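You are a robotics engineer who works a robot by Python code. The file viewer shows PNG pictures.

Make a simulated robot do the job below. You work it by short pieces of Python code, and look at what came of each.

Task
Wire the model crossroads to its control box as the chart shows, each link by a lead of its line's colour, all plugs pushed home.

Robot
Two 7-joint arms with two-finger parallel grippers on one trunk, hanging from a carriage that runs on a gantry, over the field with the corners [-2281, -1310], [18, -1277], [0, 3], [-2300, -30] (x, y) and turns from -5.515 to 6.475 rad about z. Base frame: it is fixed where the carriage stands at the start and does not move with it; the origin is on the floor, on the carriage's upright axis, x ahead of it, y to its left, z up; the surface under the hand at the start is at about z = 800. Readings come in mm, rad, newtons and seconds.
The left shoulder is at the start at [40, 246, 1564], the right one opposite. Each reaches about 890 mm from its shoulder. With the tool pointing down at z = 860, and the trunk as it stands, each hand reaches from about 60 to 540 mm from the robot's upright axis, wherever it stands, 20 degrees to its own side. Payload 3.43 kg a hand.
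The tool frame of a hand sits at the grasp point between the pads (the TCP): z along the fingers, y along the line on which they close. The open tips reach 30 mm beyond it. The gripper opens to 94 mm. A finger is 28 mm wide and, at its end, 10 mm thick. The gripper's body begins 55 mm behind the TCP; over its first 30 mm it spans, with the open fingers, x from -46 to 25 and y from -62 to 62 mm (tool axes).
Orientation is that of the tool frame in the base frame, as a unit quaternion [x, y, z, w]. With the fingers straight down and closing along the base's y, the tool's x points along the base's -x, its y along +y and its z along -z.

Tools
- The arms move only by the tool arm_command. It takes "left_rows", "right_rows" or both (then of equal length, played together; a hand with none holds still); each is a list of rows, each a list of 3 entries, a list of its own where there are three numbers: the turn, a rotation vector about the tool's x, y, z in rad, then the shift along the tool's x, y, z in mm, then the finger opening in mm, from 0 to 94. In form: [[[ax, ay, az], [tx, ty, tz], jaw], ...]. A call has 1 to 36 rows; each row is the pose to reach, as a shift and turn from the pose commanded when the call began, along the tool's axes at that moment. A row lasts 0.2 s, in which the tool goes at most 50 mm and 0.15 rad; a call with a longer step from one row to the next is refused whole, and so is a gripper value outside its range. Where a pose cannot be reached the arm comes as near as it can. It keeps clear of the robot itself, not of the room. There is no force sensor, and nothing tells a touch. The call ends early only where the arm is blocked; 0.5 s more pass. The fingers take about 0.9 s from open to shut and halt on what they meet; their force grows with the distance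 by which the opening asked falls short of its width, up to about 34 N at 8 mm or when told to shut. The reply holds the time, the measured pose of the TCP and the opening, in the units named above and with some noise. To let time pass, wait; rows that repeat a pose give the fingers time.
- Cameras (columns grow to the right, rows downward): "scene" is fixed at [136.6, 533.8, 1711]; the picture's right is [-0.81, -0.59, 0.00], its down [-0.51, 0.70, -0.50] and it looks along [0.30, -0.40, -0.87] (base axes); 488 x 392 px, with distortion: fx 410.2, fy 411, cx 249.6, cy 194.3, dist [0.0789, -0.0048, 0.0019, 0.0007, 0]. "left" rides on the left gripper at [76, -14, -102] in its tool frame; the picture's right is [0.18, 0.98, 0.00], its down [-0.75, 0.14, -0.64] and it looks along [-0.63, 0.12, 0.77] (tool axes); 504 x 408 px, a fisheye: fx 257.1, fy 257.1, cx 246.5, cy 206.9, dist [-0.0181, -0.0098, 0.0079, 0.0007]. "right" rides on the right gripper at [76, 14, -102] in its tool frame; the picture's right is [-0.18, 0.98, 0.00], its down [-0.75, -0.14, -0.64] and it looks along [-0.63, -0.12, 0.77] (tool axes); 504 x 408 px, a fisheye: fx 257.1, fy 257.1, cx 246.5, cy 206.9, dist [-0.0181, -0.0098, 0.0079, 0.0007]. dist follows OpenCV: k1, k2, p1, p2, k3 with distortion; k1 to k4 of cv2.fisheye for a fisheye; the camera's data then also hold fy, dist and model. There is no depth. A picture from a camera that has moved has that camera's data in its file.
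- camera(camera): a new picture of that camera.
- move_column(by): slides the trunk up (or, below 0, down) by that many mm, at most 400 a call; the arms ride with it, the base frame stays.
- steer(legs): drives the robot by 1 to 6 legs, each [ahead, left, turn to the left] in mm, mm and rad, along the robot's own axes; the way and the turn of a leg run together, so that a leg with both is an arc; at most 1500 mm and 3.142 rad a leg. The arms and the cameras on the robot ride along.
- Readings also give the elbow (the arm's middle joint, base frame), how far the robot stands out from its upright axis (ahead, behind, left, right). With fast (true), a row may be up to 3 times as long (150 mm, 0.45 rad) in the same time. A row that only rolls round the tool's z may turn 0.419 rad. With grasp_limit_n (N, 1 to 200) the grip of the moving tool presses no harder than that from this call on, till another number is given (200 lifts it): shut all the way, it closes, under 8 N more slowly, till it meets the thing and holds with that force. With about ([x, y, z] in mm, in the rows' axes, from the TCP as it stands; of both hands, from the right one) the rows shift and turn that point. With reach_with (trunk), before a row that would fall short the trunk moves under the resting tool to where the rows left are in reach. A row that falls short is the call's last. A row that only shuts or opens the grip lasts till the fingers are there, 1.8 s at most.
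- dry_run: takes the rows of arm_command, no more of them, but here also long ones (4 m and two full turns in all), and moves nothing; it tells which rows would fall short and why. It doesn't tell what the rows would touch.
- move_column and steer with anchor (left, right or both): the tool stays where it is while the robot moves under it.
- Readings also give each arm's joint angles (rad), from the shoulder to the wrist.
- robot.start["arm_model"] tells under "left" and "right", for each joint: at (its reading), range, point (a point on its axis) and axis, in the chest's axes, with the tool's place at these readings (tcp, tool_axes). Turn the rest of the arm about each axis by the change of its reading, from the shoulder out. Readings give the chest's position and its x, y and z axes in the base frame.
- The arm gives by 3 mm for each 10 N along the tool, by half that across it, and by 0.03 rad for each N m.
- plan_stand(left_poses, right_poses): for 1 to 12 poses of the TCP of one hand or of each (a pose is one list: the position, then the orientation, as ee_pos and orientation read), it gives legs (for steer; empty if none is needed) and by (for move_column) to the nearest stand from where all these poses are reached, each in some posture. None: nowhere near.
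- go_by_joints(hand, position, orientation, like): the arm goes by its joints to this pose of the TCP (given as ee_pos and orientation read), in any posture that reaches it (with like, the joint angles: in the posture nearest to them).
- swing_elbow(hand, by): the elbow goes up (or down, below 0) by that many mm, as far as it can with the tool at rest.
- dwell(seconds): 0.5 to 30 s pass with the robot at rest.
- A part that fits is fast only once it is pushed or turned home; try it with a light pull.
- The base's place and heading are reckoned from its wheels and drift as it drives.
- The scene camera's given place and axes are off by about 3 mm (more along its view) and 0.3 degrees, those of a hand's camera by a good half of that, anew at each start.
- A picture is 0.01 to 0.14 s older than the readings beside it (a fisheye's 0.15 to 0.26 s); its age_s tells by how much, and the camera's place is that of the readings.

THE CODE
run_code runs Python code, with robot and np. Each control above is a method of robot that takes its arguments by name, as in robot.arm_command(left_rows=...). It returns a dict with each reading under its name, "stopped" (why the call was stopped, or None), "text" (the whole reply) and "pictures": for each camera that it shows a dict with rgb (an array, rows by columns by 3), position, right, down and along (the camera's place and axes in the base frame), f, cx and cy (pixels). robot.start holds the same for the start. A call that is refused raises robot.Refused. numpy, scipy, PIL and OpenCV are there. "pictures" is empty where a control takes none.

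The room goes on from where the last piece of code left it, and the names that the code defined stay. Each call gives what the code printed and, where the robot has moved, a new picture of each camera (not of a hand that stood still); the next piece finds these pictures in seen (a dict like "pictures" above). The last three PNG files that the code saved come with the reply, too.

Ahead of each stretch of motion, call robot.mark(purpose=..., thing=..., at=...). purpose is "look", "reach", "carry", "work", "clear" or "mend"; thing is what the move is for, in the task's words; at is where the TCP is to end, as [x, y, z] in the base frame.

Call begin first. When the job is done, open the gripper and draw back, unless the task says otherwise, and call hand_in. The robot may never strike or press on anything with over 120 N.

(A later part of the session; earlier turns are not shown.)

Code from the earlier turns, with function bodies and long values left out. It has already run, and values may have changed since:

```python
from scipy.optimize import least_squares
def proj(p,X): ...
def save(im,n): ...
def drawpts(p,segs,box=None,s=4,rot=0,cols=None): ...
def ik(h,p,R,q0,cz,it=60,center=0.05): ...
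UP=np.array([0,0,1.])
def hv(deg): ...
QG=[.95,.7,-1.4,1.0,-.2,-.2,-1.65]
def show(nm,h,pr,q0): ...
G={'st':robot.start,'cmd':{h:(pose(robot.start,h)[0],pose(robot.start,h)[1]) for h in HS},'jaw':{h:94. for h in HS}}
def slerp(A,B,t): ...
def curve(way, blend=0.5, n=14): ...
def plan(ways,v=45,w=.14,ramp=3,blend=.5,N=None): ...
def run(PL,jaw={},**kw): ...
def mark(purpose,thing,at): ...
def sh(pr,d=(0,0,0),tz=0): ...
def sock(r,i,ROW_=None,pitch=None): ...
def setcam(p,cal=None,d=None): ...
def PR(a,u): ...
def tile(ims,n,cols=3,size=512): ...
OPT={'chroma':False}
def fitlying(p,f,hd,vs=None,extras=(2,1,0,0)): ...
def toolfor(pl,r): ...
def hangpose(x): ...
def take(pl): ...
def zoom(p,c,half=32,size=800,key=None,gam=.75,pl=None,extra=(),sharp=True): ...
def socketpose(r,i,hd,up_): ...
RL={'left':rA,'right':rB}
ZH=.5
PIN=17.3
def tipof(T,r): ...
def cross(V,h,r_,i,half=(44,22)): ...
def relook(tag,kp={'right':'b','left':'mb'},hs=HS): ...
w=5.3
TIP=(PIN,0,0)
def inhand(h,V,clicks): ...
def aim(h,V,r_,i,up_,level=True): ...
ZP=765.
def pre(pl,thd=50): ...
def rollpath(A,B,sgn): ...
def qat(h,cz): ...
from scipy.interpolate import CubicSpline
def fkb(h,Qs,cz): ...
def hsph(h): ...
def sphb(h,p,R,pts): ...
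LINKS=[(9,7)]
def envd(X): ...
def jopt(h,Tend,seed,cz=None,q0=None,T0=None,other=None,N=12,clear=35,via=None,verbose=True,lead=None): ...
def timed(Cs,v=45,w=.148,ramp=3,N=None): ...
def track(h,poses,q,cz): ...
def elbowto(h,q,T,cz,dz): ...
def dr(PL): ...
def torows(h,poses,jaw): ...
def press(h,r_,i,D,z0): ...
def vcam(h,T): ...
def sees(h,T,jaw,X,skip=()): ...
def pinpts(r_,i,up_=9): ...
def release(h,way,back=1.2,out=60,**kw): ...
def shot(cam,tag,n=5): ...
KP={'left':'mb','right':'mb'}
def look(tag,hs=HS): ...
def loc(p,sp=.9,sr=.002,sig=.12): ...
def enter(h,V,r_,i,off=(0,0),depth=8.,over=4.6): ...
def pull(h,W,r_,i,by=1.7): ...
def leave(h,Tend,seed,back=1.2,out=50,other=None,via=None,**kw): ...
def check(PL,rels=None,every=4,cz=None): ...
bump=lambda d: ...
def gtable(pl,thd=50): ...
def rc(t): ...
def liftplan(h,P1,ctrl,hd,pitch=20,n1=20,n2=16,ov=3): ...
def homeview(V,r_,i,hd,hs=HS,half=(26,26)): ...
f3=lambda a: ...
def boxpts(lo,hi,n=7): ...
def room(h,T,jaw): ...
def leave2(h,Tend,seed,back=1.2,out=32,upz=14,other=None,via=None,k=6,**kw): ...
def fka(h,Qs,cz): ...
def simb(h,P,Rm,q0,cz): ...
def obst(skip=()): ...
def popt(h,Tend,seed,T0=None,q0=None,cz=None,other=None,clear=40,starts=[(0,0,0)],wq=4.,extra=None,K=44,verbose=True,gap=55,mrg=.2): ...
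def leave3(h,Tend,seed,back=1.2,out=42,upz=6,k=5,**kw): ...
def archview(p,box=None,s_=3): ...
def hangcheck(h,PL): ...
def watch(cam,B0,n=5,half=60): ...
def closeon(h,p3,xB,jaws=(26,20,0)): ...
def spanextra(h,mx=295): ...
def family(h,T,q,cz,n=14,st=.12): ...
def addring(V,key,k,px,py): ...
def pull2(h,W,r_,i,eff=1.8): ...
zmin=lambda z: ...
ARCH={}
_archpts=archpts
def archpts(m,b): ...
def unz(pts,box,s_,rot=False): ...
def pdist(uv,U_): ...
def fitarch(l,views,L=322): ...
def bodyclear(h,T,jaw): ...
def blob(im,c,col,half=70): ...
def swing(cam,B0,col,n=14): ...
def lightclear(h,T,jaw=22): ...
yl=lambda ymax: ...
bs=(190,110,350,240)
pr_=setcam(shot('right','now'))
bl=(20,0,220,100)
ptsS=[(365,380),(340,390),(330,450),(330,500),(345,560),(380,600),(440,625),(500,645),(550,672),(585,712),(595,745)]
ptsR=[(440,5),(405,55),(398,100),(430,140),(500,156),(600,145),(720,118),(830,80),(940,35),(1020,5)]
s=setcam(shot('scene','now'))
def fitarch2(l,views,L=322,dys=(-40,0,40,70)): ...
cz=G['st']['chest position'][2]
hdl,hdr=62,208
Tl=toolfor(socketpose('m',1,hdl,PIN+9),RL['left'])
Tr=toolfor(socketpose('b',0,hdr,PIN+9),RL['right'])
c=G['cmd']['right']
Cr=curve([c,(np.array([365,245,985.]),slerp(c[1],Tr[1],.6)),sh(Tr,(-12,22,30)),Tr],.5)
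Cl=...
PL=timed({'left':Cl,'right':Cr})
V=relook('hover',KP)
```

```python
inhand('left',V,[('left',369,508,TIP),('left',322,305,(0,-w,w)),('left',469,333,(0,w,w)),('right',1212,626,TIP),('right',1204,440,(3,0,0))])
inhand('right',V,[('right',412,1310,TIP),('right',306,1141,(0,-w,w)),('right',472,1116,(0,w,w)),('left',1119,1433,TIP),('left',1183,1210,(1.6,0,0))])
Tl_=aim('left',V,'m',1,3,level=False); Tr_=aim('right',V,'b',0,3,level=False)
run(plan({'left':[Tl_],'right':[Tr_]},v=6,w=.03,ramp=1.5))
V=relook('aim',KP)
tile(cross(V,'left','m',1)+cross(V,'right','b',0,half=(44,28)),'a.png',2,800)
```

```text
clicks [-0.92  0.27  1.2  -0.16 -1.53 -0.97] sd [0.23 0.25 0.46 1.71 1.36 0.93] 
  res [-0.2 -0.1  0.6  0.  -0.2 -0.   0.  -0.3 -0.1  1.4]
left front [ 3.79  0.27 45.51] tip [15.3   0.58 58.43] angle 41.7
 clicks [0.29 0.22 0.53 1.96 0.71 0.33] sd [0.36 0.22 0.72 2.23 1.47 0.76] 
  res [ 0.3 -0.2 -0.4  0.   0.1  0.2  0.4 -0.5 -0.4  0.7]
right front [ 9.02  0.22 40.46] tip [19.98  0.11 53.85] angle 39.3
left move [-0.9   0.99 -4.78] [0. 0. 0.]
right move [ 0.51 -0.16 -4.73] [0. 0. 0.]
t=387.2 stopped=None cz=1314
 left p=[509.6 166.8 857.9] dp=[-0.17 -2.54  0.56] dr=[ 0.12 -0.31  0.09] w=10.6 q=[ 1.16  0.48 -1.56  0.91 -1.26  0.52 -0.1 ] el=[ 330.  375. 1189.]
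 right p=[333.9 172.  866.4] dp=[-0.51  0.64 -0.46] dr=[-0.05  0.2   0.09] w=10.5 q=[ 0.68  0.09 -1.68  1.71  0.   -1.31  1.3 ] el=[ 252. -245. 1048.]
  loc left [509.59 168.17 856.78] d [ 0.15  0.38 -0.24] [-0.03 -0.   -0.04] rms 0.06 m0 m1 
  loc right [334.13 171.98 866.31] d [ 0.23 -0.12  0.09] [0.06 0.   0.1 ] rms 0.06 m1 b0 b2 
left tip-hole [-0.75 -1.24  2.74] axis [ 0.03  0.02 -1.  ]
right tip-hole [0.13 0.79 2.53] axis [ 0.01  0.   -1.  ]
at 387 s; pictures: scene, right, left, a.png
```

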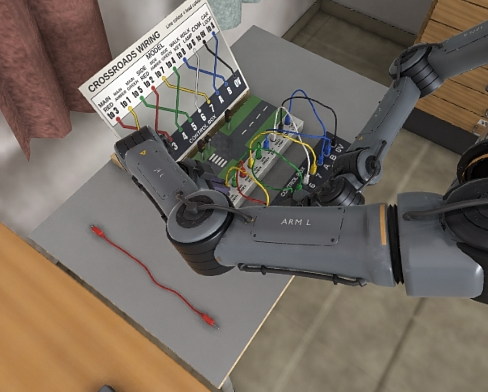

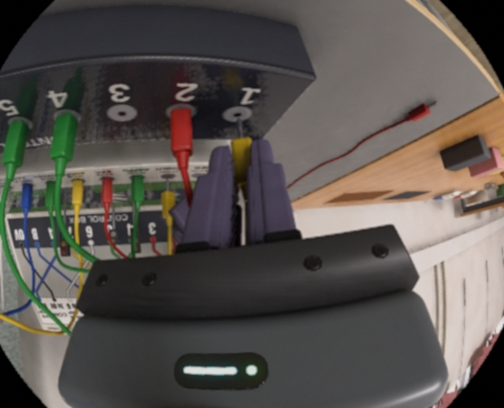

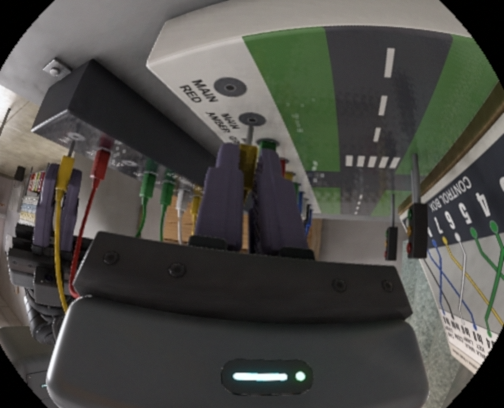

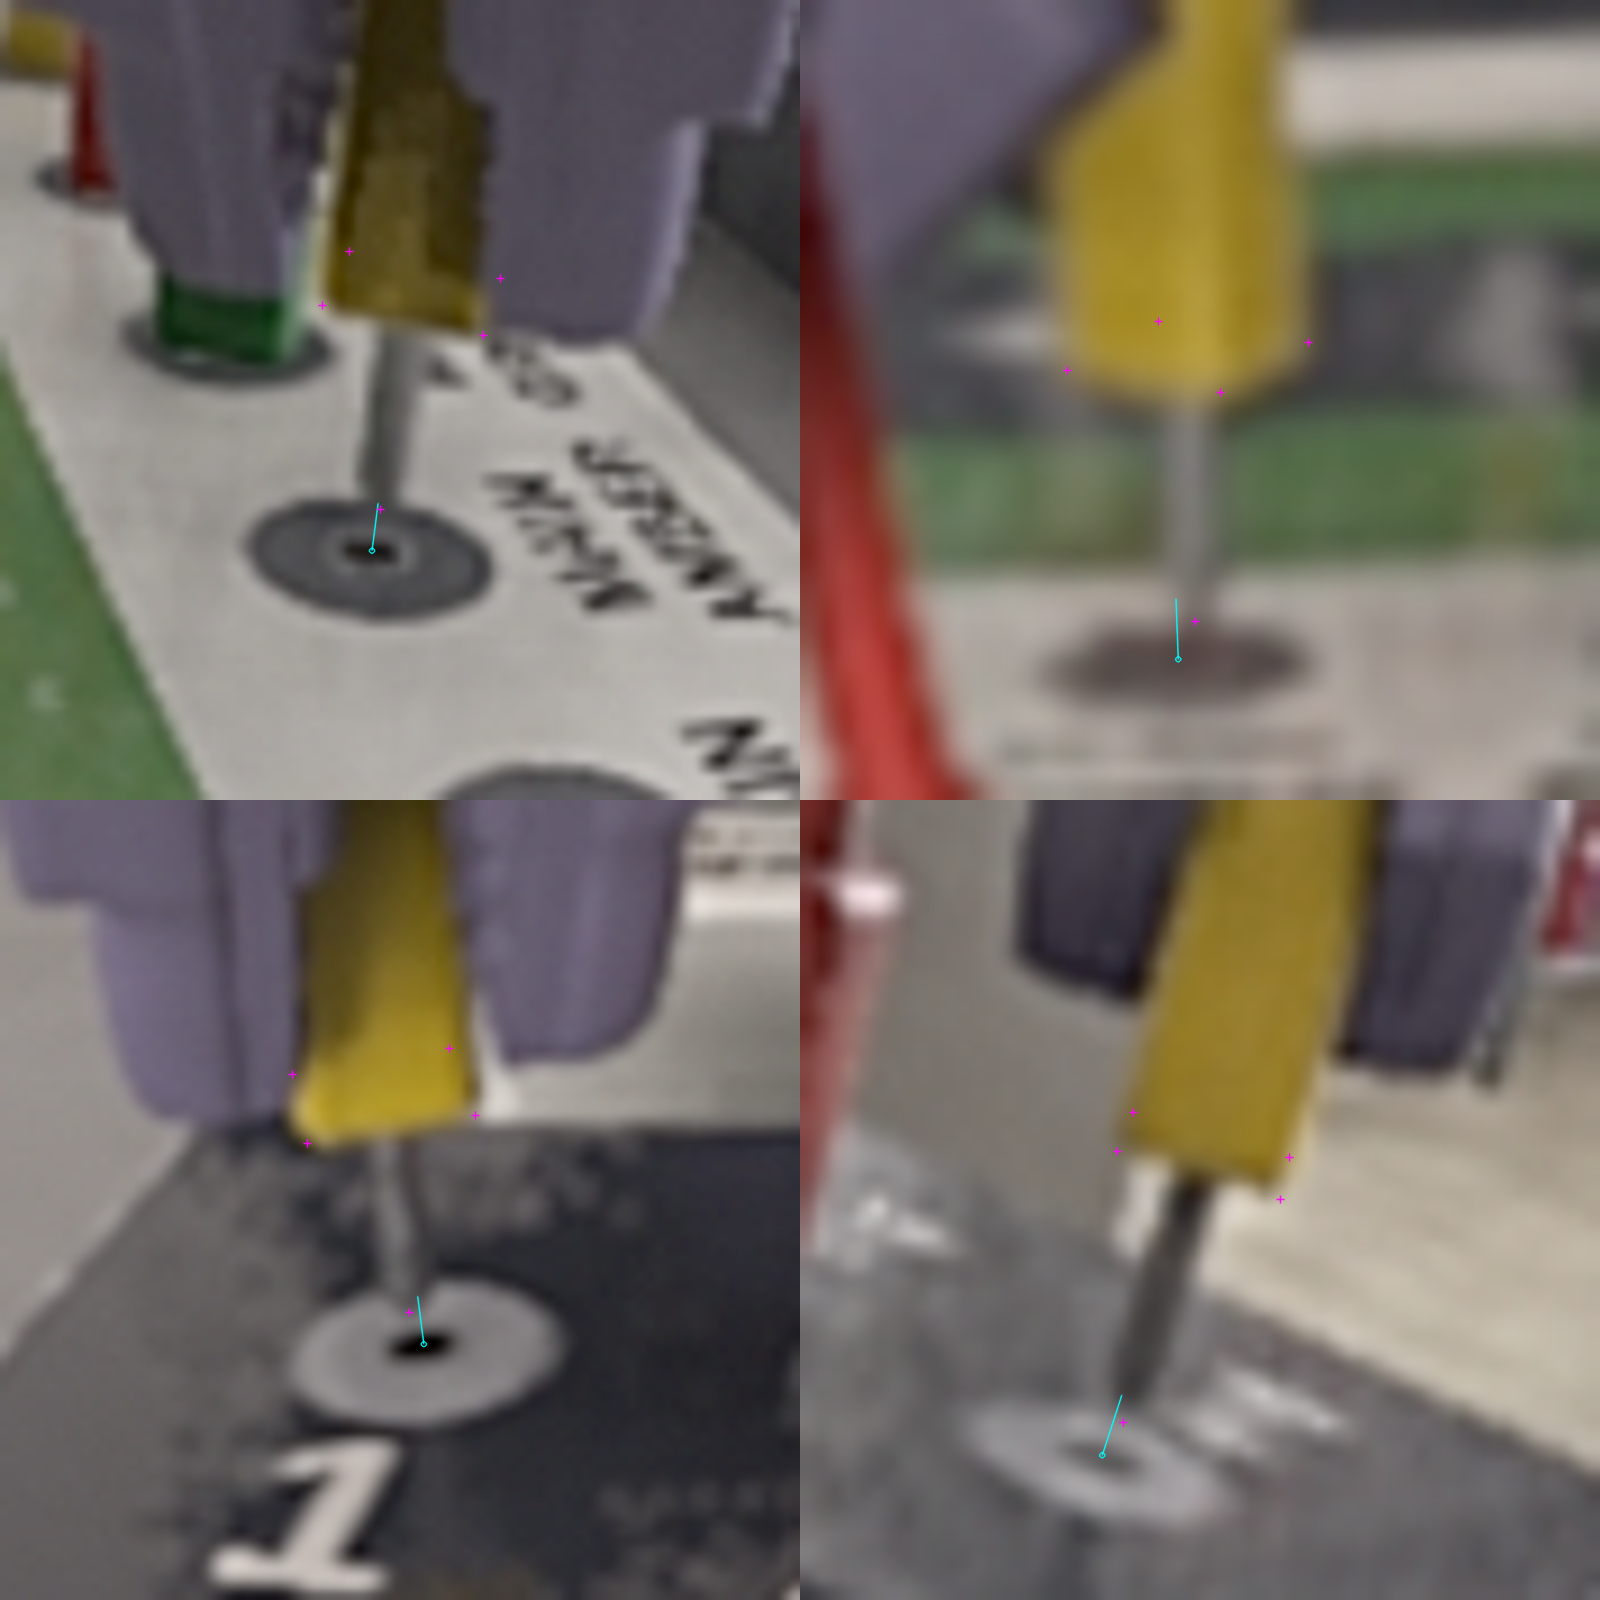

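```python
addring(V,('right','left'),('b',0),1101,1462)
inhand('right',V,[('right',409,1310,TIP),('right',303,1145,(0,-w,w)),('right',474,1118,(0,w,w)),('left',1127,1412,TIP),('left',1192,1192,(1.6,0,0))])
for h,k in (('left',('m',1)),('right',('b',0))): print(h,tipof(V[h]['T'],RL[h])-sock(*k)-UP*ZH)
mark('work','yellow plug into MAIN AMBER',G['cmd']['left'][0]-UP*20)
W=enter('left',V,'m',1,(0,0),over=6.0)
if W: tile(homeview(W,'m',1,hdl),'a.png',2,700)
```

```text
d [ 0.09  0.32 -0.34] [-0.1   0.01 -0.04] [0.04 0.05 0.03]
 clicks [ 0.15  0.03 -0.04  0.5   1.04  0.02] sd [0.42 0.23 0.89 1.73 1.39 0.72] 
  res [ 0.  -0.1 -0.7  0.1  0.3 -0.   0.2 -0.8 -0.5  0.9]
right front [ 9.17  0.25 40.41] tip [19.88  0.13 54.  ] angle 38.3
left [-0.81 -1.37  2.67]
right [0.28 0.88 2.48]
t=388.5 stopped=None cz=1314
 left p=[510.7 168.5 845.5] dp=[ 0.12 -2.21 -1.17] dr=[-0.25  0.02  0.01] w=10.6 q=[ 1.15  0.45 -1.59  0.84 -1.25  0.55 -0.14] el=[ 331.  364. 1185.]
 right p=[333.6 171.8 866.2] dp=[-0.81  0.44 -0.66] dr=[-0.05  0.2   0.09] w=10.5 q=[ 0.68  0.09 -1.68  1.71  0.   -1.31  1.3 ] el=[ 252. -245. 1048.]
lag after entering -0.7
t=389.7 stopped=None cz=1315
 left p=[510.4 169.4 837.2] dp=[-0.18 -1.31  5.73] dr=[-0.95  0.49  0.06] w=10.6 q=[ 1.15  0.41 -1.63  0.76 -1.25  0.61 -0.18] el=[ 335.  350. 1183.]
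 right p=[334.3 171.8 866.2] dp=[-0.11  0.44 -0.66] dr=[-0.05  0.2   0.09] w=10.5 q=[ 0.68  0.09 -1.68  1.71  0.   -1.31  1.3 ] el=[ 252. -245. 1048.]
  loc left [511.42 169.91 836.36] d [ 1.21 -0.41 -0.46] [-0.01 -0.01 -0.  ] rms 0.01 m0 
  loc right [334.46 171.64 866.08] d [ 0.2  -0.28  0.05] [ 0.02 -0.   -0.01] rms 0.01 b0 b2 
pressed: tip [  0.24  -0.44 -17.1 ] give 6.0
at 390 s; pictures: scene, left, a.png
```

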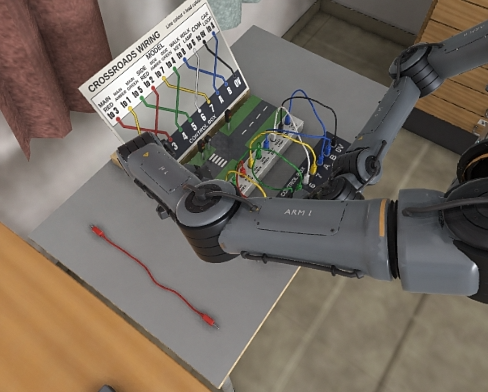

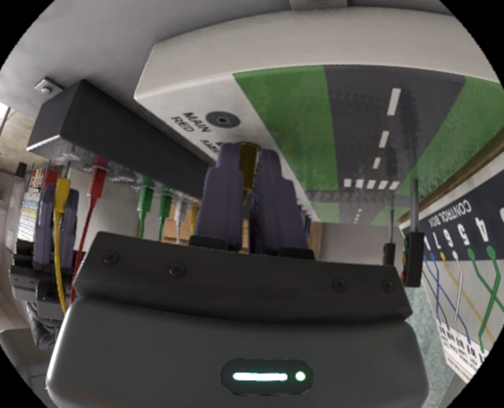

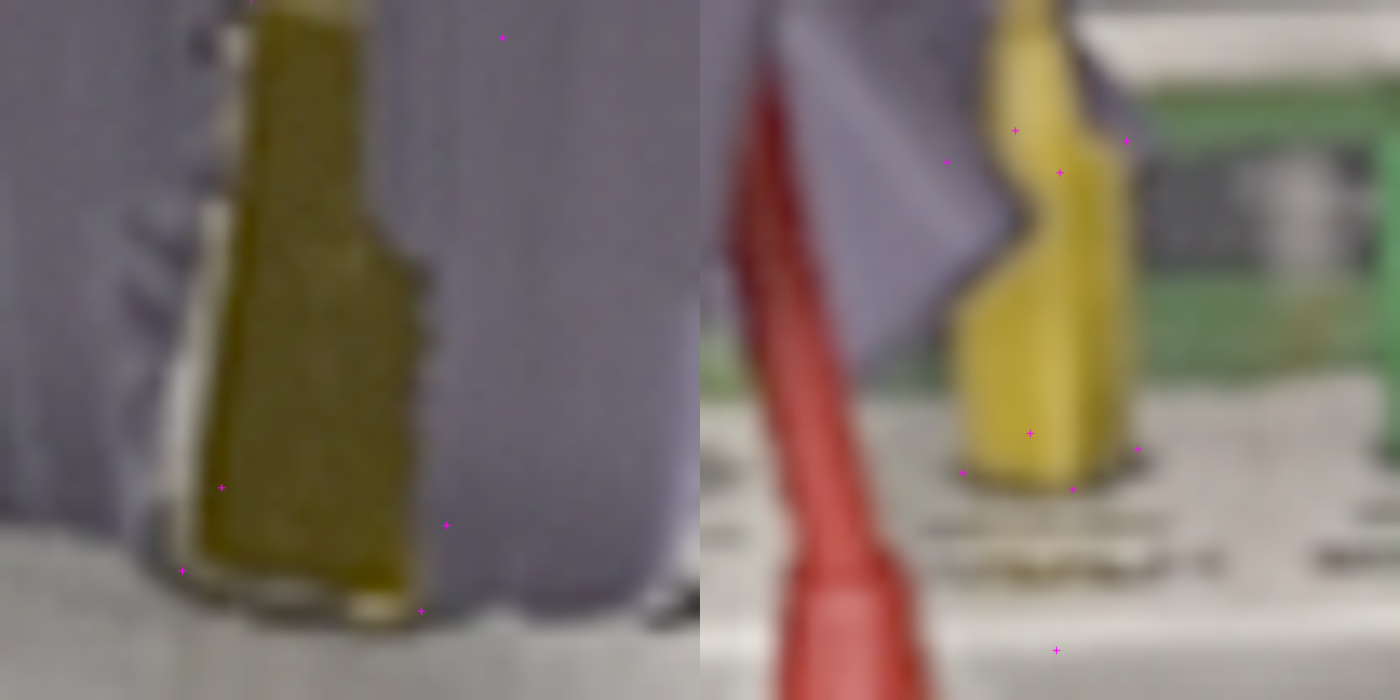

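```python
mark('work','light pull on yellow plug in MAIN AMBER',G['cmd']['left'][0]+UP*7.5)
U=pull('left',W,'m',1,by=1.6); print(tipof(U['left']['T'],RL['left'])-sock('m',1)-UP*ZH,U['left']['T'][0]-G['cmd']['left'][0]); print(tipof(U['right']['T'],RL['right'])-sock('b',0)-UP*ZH)
tile(cross(U,'right','b',0,half=(44,28)),'b.png',2,800)
```

```text
t=390.5 stopped=None cz=1314
 left p=[510.1 168.4 837.7] dp=[-0.48 -2.31 -1.4 ] dr=[-0.06 -0.29  0.01] w=10.6 q=[ 1.14  0.43 -1.61  0.81 -1.24  0.56 -0.15] el=[ 333.  360. 1181.]
 right p=[334.4 170.5 867.8] dp=[-0.01 -0.86  0.94] dr=[-0.16  0.22  0.03] w=10.5 q=[ 0.68  0.09 -1.68  1.71  0.   -1.32  1.3 ] el=[ 252. -245. 1048.]
  loc left [510.7  168.93 836.33] d [ 0.23  0.15 -0.44] [-0. -0. -0.] rms 0.00 m0 
  loc right [334.5  171.1  866.13] d [ 0.    0.29 -0.91] [-0.    0.    0.01] rms 0.02 b0 b2 
rose by [-0.72 -0.98 -0.03] reading 0.5
[  0.24  -0.64 -17.62] [ 0.12 -1.78 -2.77]
[ 0.75 -0.13  2.31]
right tip-hole [ 0.75 -0.13  2.31] axis [ 0.03  0.01 -1.  ]
at 391 s; pictures: scene, a.png, b.png
```

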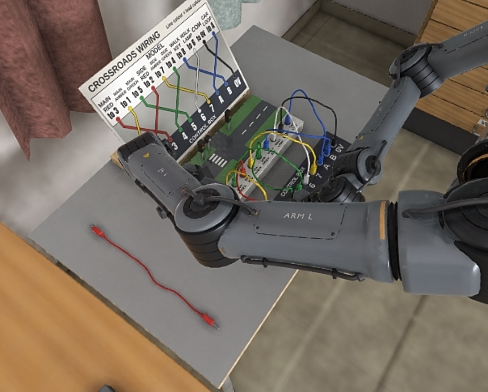

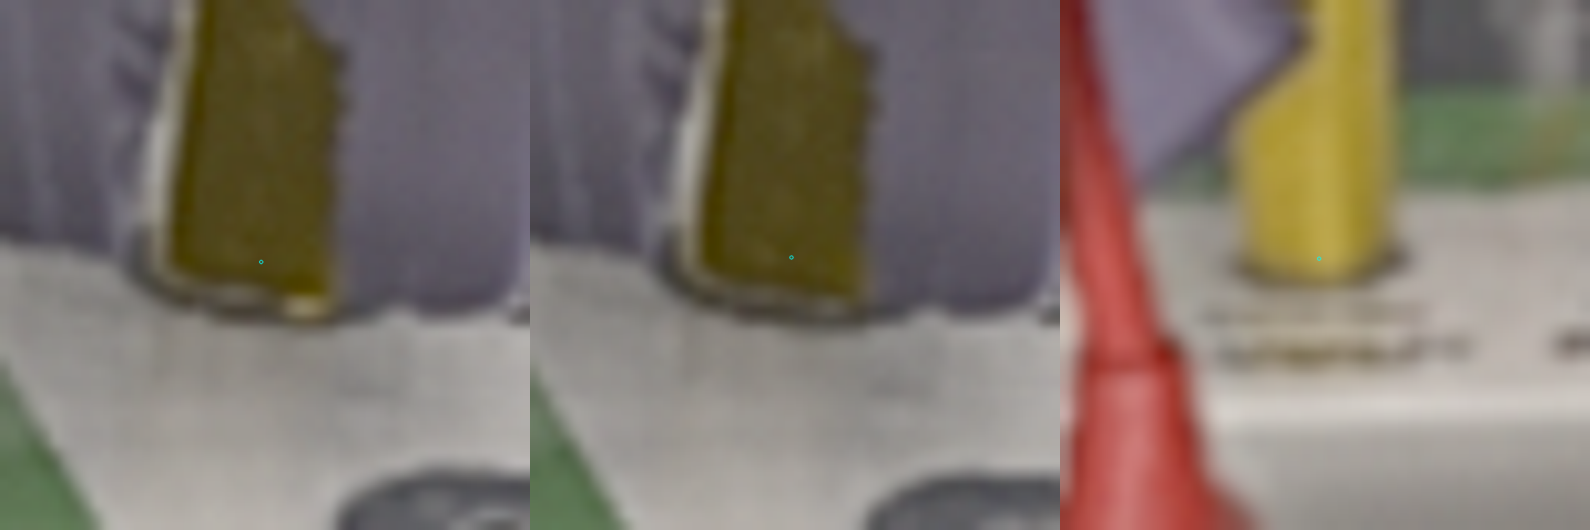

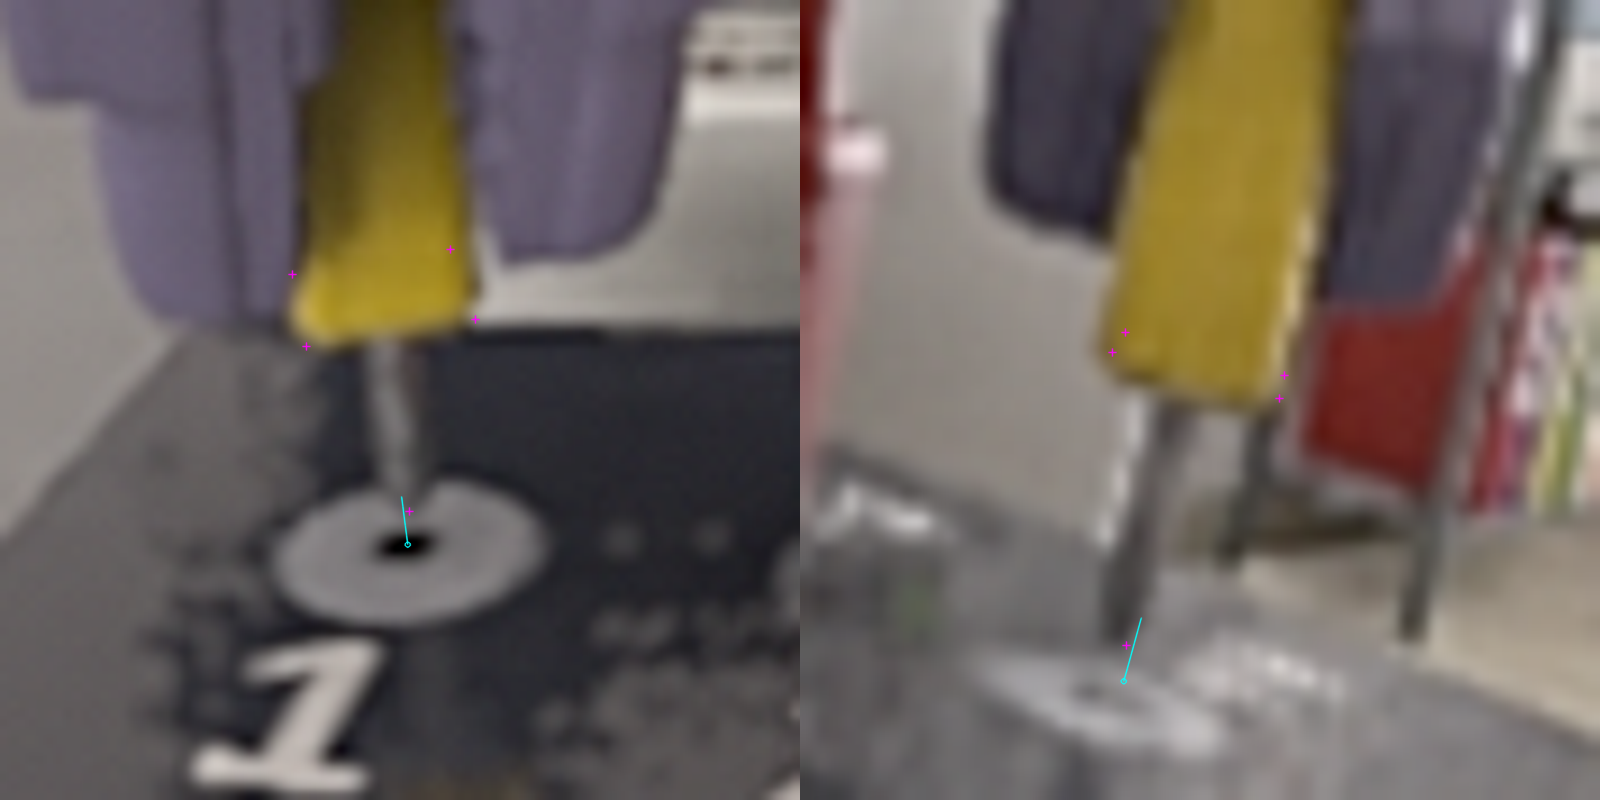

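```python
mark('work','yellow plug into socket 1',G['cmd']['right'][0]-UP*20)
W=enter('right',U,'b',0,(-0.5,-0.1),over=7.0)
if W: tile(homeview(W,'b',0,hdr,hs=('right','left')),'a.png',2,700)
```

```text
t=391.6 stopped=None cz=1314
 left p=[510.1 168.5 837.7] dp=[-0.48 -2.21 -1.4 ] dr=[-0.05 -0.24  0.16] w=10.6 q=[ 1.14  0.43 -1.61  0.81 -1.24  0.56 -0.15] el=[ 333.  360. 1181.]
 right p=[334.3 171.6 858.5] dp=[0.14 0.01 1.95] dr=[ 0.08 -0.14 -0.02] w=10.5 q=[ 0.69  0.08 -1.72  1.69  0.03 -1.29  1.31] el=[ 254. -243. 1052.]
lag after entering 2.2
t=392.7 stopped=None cz=1314
 left p=[510.2 168.4 837.7] dp=[-0.38 -2.31 -1.4 ] dr=[-0.01 -0.09  0.11] w=10.6 q=[ 1.14  0.43 -1.61  0.81 -1.24  0.56 -0.15] el=[ 332.  358. 1180.]
 right p=[334.9 171.5 846.8] dp=[ 0.74 -0.09  6.45] dr=[ 0.27 -0.31 -0.1 ] w=10.5 q=[ 0.7   0.08 -1.76  1.66  0.06 -1.27  1.32] el=[ 257. -242. 1051.]
  loc left [510.66 168.88 836.5 ] d [ 0.08  0.13 -0.28] [ 0. -0. -0.] rms 0.00 m0 
  loc right [334.04 171.71 847.09] d [0.12 0.27 0.15] [ 0. -0.  0.] rms 0.00 b2 
pressed: tip [  0.97   0.79 -16.45] give 6.8
at 393 s; pictures: scene, right, a.png
```

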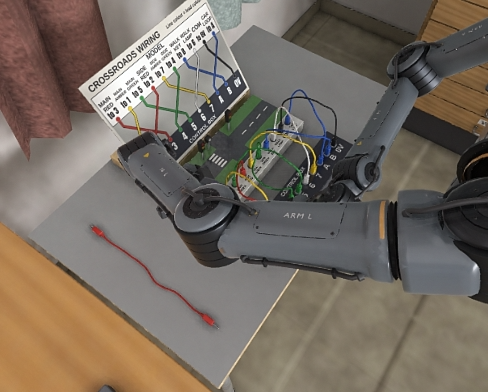

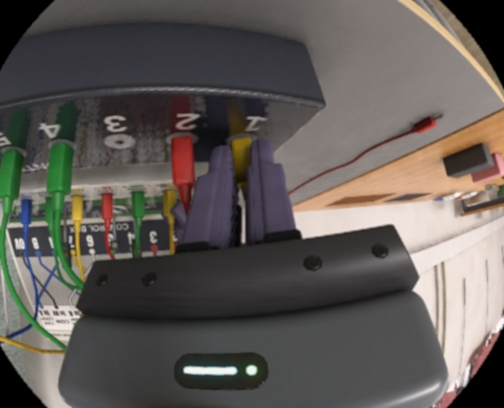

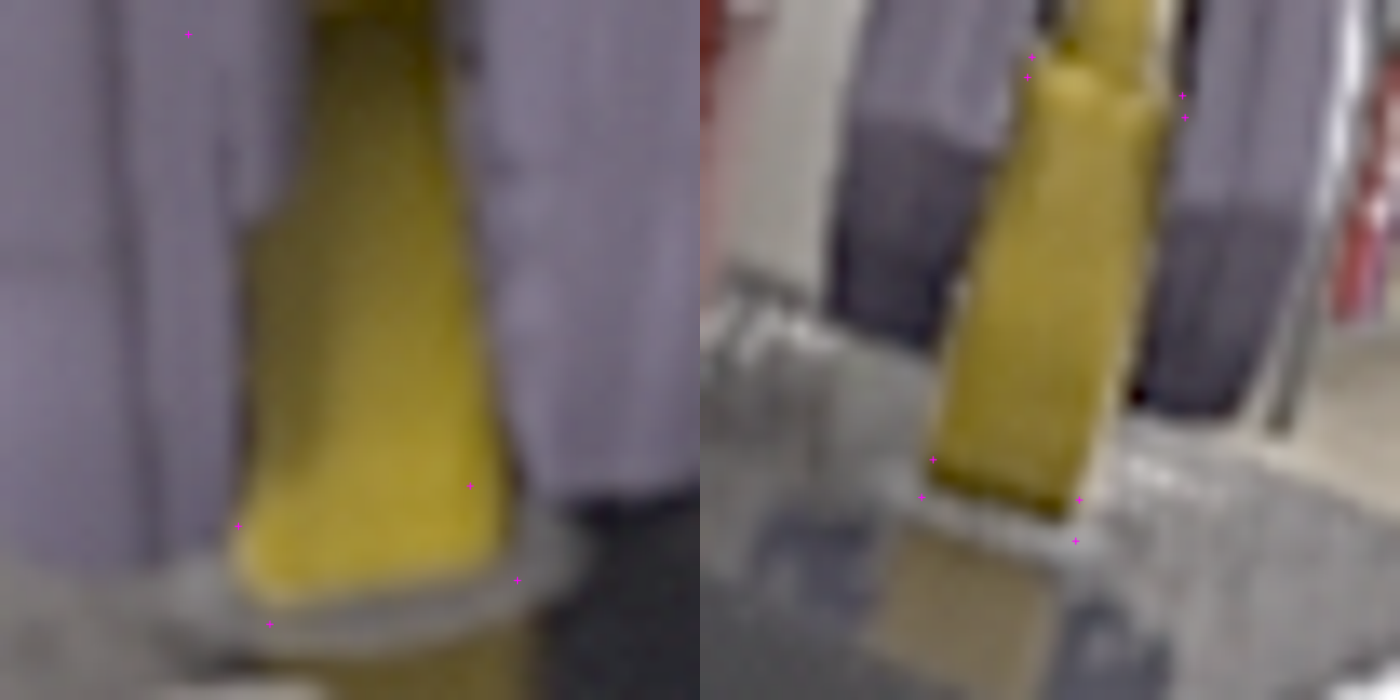

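```python
W0=W; W=press('right','b',0,2.0,G['z0'])
tile(homeview(W0,'b',0,hdr,hs=('right','left'))+homeview(W,'b',0,hdr,hs=('right','left')),'a.png',2,600); print(W['right']['T'][0]-G['cmd']['right'][0])
```

```text
t=393.8 stopped=None cz=1314
 left p=[510.2 168.4 837.7] dp=[-0.38 -2.31 -1.4 ] dr=[ 0.07 -0.09 -0.07] w=10.6 q=[ 1.14  0.43 -1.61  0.81 -1.24  0.56 -0.15] el=[ 332.  358. 1180.]
 right p=[334.8 171.6 846.7] dp=[0.64 0.01 8.35] dr=[ 0.33 -0.56 -0.09] w=10.5 q=[ 0.7   0.08 -1.76  1.66  0.06 -1.27  1.32] el=[ 255. -242. 1052.]
  loc left [510.7  168.85 836.54] d [ 0.13  0.09 -0.26] [-0. -0. -0.] rms 0.00 m0 
  loc right no rings
pressed: tip [  0.85   0.56 -16.65] give 8.7
[-0.3  -0.07  8.53]
at 394 s; pictures: scene, a.png
```

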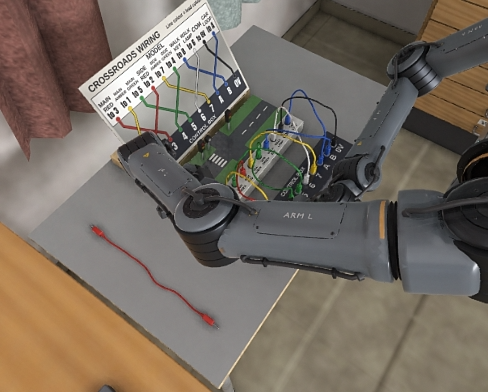

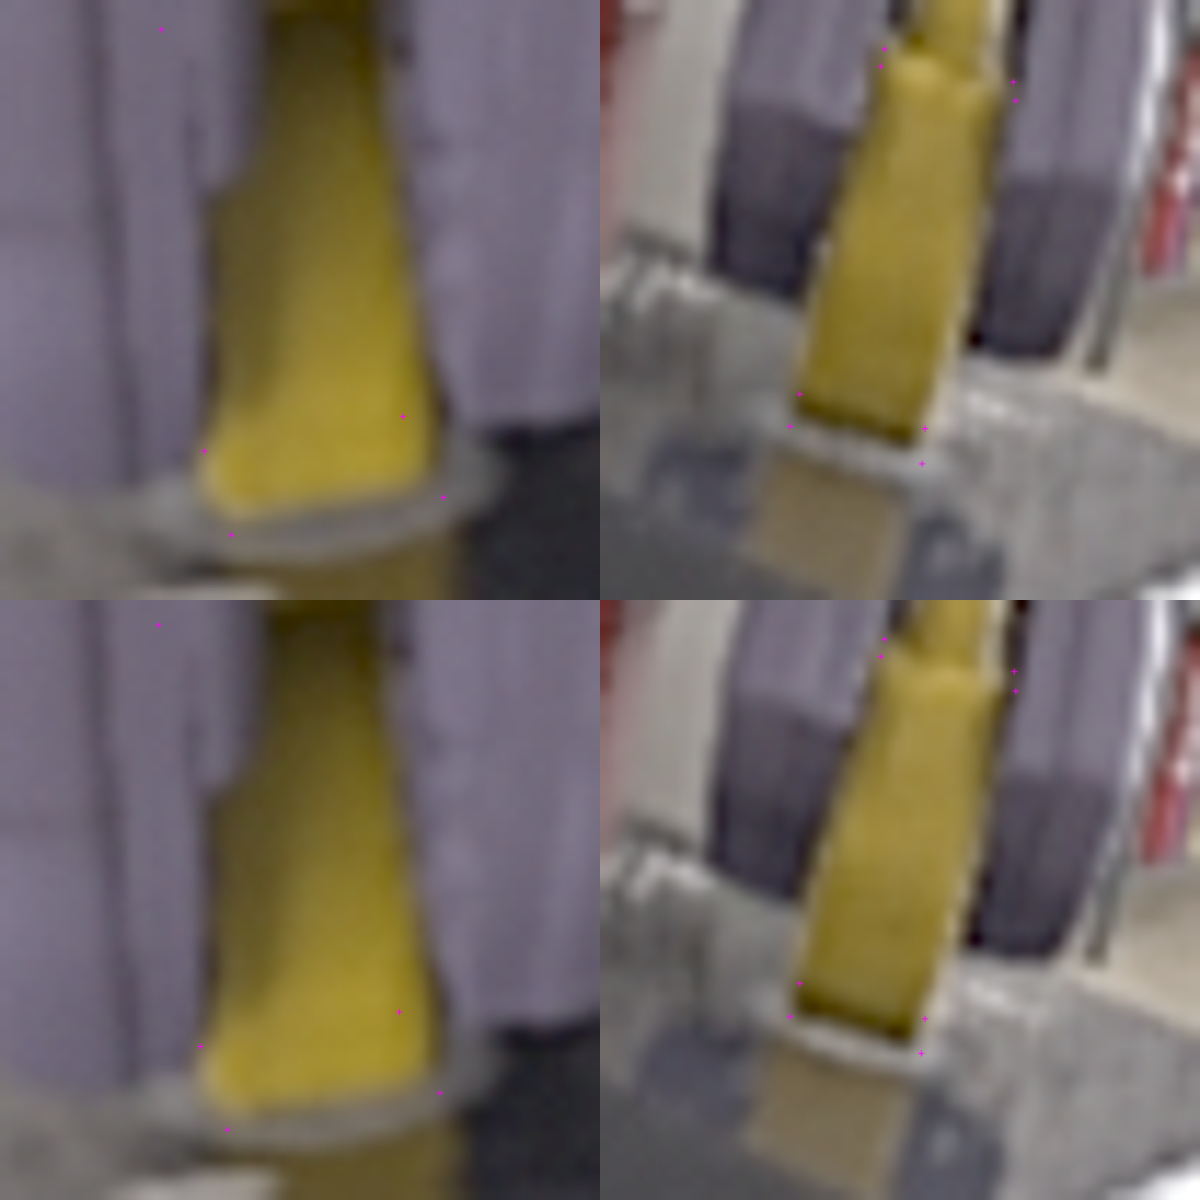

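```python
mark('work','light pull on yellow plug in socket 1',G['cmd']['right'][0]+UP*10.4)
W['give']=8.6; U=pull('right',W,'b',0,by=1.8); print(tipof(U['right']['T'],RL['right'])-sock('b',0)-UP*ZH, U['right']['T'][0]-G['cmd']['right'][0])
bx=(20,110,110,200); save(np.hstack([drawpts(W['left'],[],bx,8)[::-1,::-1],drawpts(U['left'],[],bx,8)[::-1,::-1]]),'b.png')
```

```text
t=394.6 stopped=None cz=1314
 left p=[510.1 168.5 837.7] dp=[-0.48 -2.21 -1.4 ] dr=[-0.1  -0.15  0.14] w=10.6 q=[ 1.14  0.43 -1.6   0.81 -1.24  0.56 -0.15] el=[ 330.  360. 1181.]
 right p=[335.4 171.8 847.1] dp=[ 1.24  0.21 -1.65] dr=[-0.13  0.07  0.04] w=10.5 q=[ 0.69  0.08 -1.73  1.66  0.04 -1.27  1.31] el=[ 250. -241. 1048.]
  loc left [510.6  168.94 836.52] d [ 0.13  0.09 -0.25] [-0. -0. -0.] rms 0.00 m0 
  loc right no rings
rose by [ 0.61  0.04 -0.22] reading 0.4
[  0.75   0.3  -17.14] [ 0.31 -0.03 -2.09]
at 395 s; pictures: scene, a.png, b.png
```

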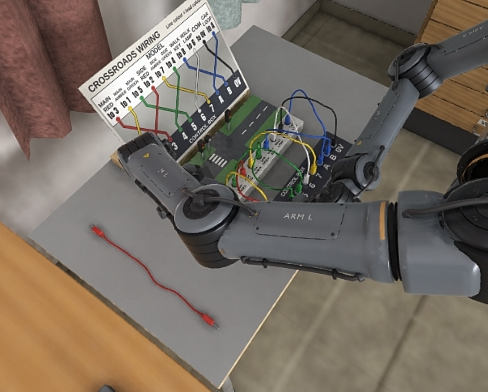

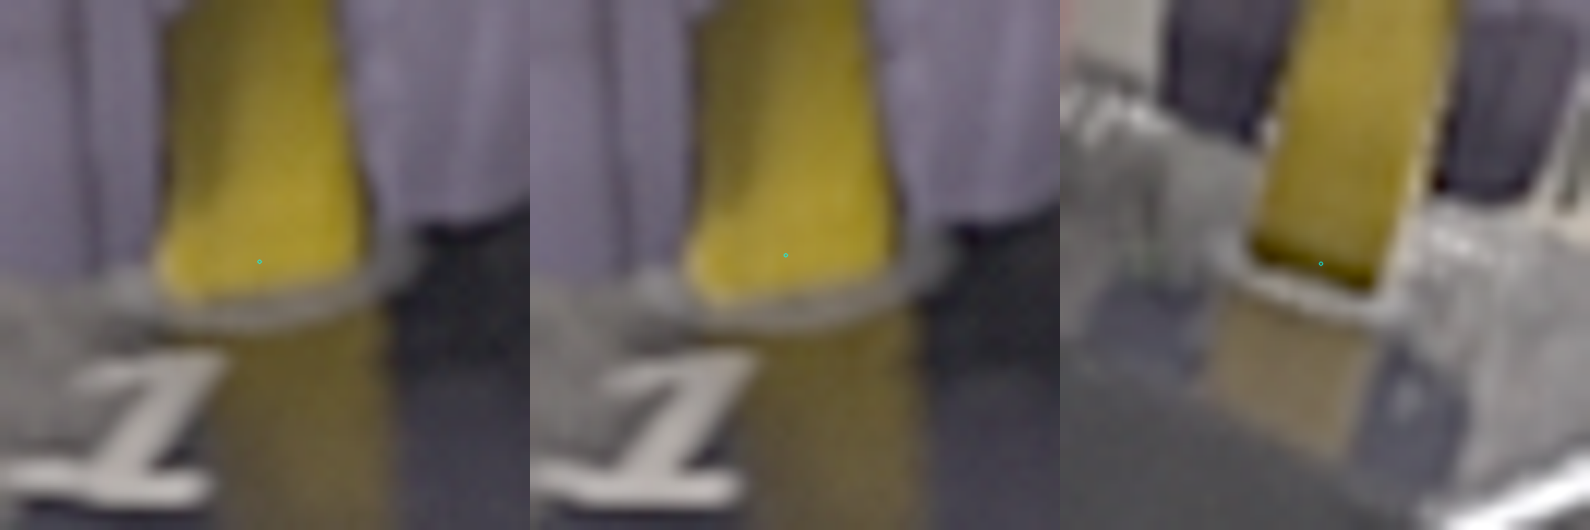

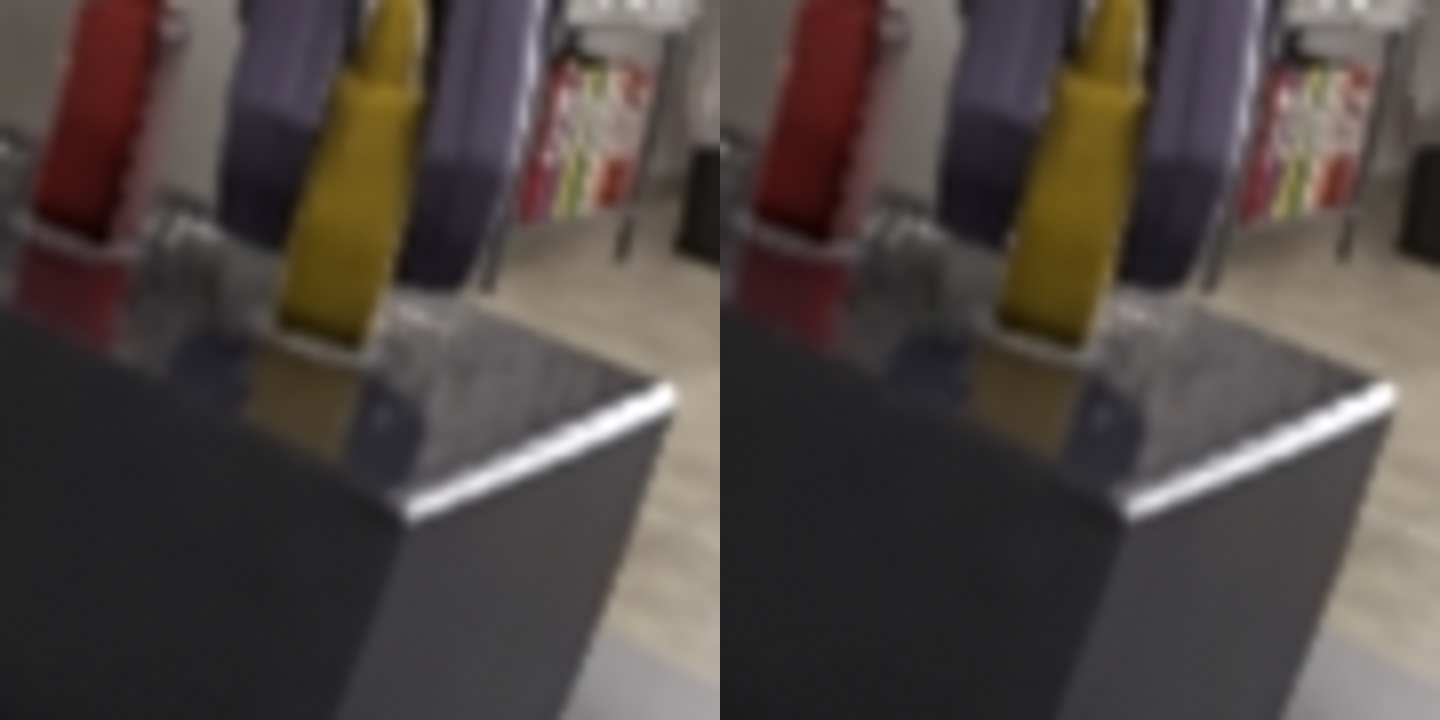

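```python
LINKS.append((1,0)); cz=G['st']['chest position'][2]
plR=(np.array([721,406,ZP]),PR(hv(-1.5),UP))
Tp=pre(plR,50); seed=show('pre','left',Tp,QG)
Bh=np.array([516,238,970.]); Ts=sh(take(hangpose([*Bh,0,0,210])),tz=-65)
c=G['cmd']['right']; cr0=sh(c,(0,0,-1.8)); cr1=sh(cr0,(0,0,6),-45)
Cr=curve([cr0,cr1,(np.array([320,200,1030.]),slerp(cr1[1],Ts[1],.4)),Ts],.4)
c0,Cl=leave3('left',Tp,seed,other=Cr,starts=[(0,0,0),(0,60,60)],clear=45,back=1.8,out=45,extra=zmin(850))
cr0,Cr=leave3('right',Ts,[.56,-.19,-.96,1.65,-.3,-1.5,.82],other=Cl,starts=[(-40,0,60),(-70,30,60)],clear=45,back=1.8,out=45,wq=2,gap=70)
PL=timed({'left':Cl,'right':Cr}); PL={'left':[c0,c0]+PL['left'],'right':[cr0,cr0]+PL['right']}
check(PL,every=3); print(dr(PL)); print([min(bodyclear('right',T,22).values()) for T in PL['right']]); print([min(bodyclear('left',T,22).values()) for T in PL['left']]); print(bodyclear('right',take(hangpose([*Bh,0,0,210])),44))
```

```text
pre                    left [ 0.8   0.88 -1.34  1.19 -0.12 -0.29 -1.7 ] err 0.0 margin 1.15 [ 217.  488. 1152.] [658. 408. 835.]
start (0, 0, 0) cost 6.3 rows 16 short 0 other 133 margin 0.17 mid [540. 319. 916.] q [ 0.96  0.89 -1.61  1.19 -0.05 -0.28 -1.54]
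start (0, 60, 60) cost 6.3 rows 16 short 0 other 133 margin 0.17 mid [540. 319. 916.] q [ 0.96  0.89 -1.62  1.19 -0.05 -0.28 -1.54]
start (-40, 0, 60) cost 1.0 rows 7 short 1 other 127 margin 0.19 mid [ 344.  223. 1009.] q [ 0.56 -0.21 -0.96  1.65 -0.21 -1.52  0.73]
start (-70, 30, 60) cost 1.0 rows 7 short 1 other 117 margin 0.19 mid [ 351.  230. 1004.] q [ 0.56 -0.21 -0.96  1.65 -0.23 -1.52  0.75]
0  | [511. 171. 837.] [ 1.1  0.4 -1.6  0.8 -1.2  0.6 -0.2] | [334. 172. 847.] [ 0.7  0.1 -1.7  1.7  0.  -1.3  1.3]
3  | [519. 187. 863.] [ 1.2  0.5 -1.6  0.8 -1.3  0.6 -0.2] | [327. 168. 859.] [ 0.7  0.1 -1.7  1.7  0.  -1.3  1.3]
6  | [526. 234. 908.] [ 1.1  0.8 -1.4  1.2 -1.1  0.5 -0.2] | [295. 169. 904.] [ 0.7  0.1 -1.7  1.9  0.  -1.4  1.3]
9  | [528. 278. 921.] [ 1.   1.  -1.4  1.5 -0.8  0.4 -0.4] | [277. 196. 948.] [ 0.6  0.  -1.6  1.9 -0.  -1.5  1.2]
12  | [540. 320. 916.] [ 1.   1.1 -1.4  1.6 -0.6  0.2 -0.7] | [313. 216. 988.] [ 0.6 -0.  -1.5  1.9 -0.1 -1.6  1.1]
15  | [568. 359. 912.] [ 1.   1.2 -1.4  1.6 -0.4  0.  -1. ] | [ 362.  224. 1018.] [ 0.6 -0.1 -1.3  1.8 -0.1 -1.5  1. ]
18  | [613. 389. 883.] [ 1.   1.1 -1.5  1.4 -0.3 -0.1 -1.3] | [ 417.  220. 1039.] [ 0.5 -0.2 -1.1  1.7 -0.2 -1.5  0.8]
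21  | [656. 407. 838.] [ 0.9  0.9 -1.6  1.2 -0.1 -0.3 -1.6] | [ 463.  209. 1055.] [ 0.6 -0.2 -1.   1.7 -0.2 -1.5  0.7]
22  | [658. 408. 835.] [ 0.9  0.9 -1.6  1.2 -0.1 -0.3 -1.6] | [ 465.  209. 1056.] [ 0.6 -0.2 -1.   1.7 -0.2 -1.5  0.7]
left err 0 margin 0.17 clear [-17 -17 -12   9  30  42  56  66  75  84  92 102 113 115 116 116 112 103  89  73  56  45  42]
right err 0 margin 0.19 clear [-17 -17 -15  -9   3  14  22  34  47  51  52  49  47  48  47  49  51  53  54  58  63  66  66]
rows 23 gap 120
every row is in reach
[3, 3, 3, 2, 8, 12, 25, 34, 44, 48, 50, 48, 45, 44, 43, 46, 48, 51, 52, 60, 66, 71, 72]
[11, 11, 11, 22, 37, 48, 62, 75, 88, 102, 116, 130, 141, 148, 155, 162, 169, 179, 187, 193, 195, 199, 200]
{'fingers': 66, 'body': 65, 'rear': 71, 'cam': 36}
at 395 s; pictures: scene
```

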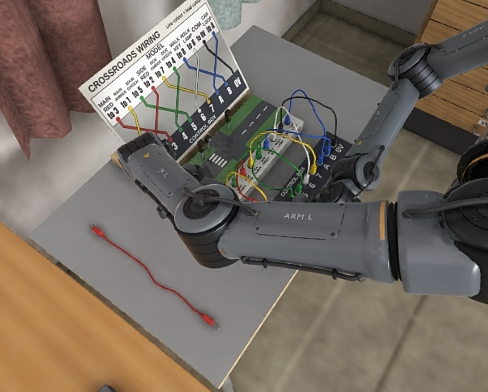

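```python
n=len(PL['left'])
mark('reach','red lead for MAIN RED to 3',Tp[0])
r=run(PL,{'left':[21]*6+[24]*(n-6),'right':[20]*8+list(np.linspace(24,44,n-8))})
p=setcam(shot('left','pre')); OPT['col']='red'
x,plA=fitlying(p,(722,406),-1.5,extras=(2.5,1.5,.7,0,0)); print(x)
save(zoom(p,proj(p,plA[0]-8*plA[1][:,0])[0],45,800,key='p',pl=plA),'a.png')
s=setcam(shot('scene','now')); pr_=setcam(shot('right','now')); bs=(190,130,350,260); save(archview(s,bs,7),'b.png')
```

```text
t=399.7 stopped=None cz=1313
 left p=[656.3 407.  832.6] dp=[-1.69 -0.65 -2.46] dr=[0.22 0.09 0.21] w=23.6 q=[ 1.    0.89 -1.69  1.2  -0.04 -0.29 -1.5 ] el=[ 238.  490. 1180.]
 right p=[ 463.1  207.4 1056.7] dp=[-2.12 -1.28  0.89] dr=[ 0.15 -0.02 -0.23] w=43.7 q=[ 0.55 -0.21 -0.96  1.67 -0.18 -1.52  0.71] el=[ 228. -154. 1046.]
 fit [720.31 406.49  -1.41] sd [0.08 0.06 0.23] res ['7.3'] last 0.0
[720.31 406.49  -1.41]
at 400 s; pictures: scene, right, left, a.png, b.png
```

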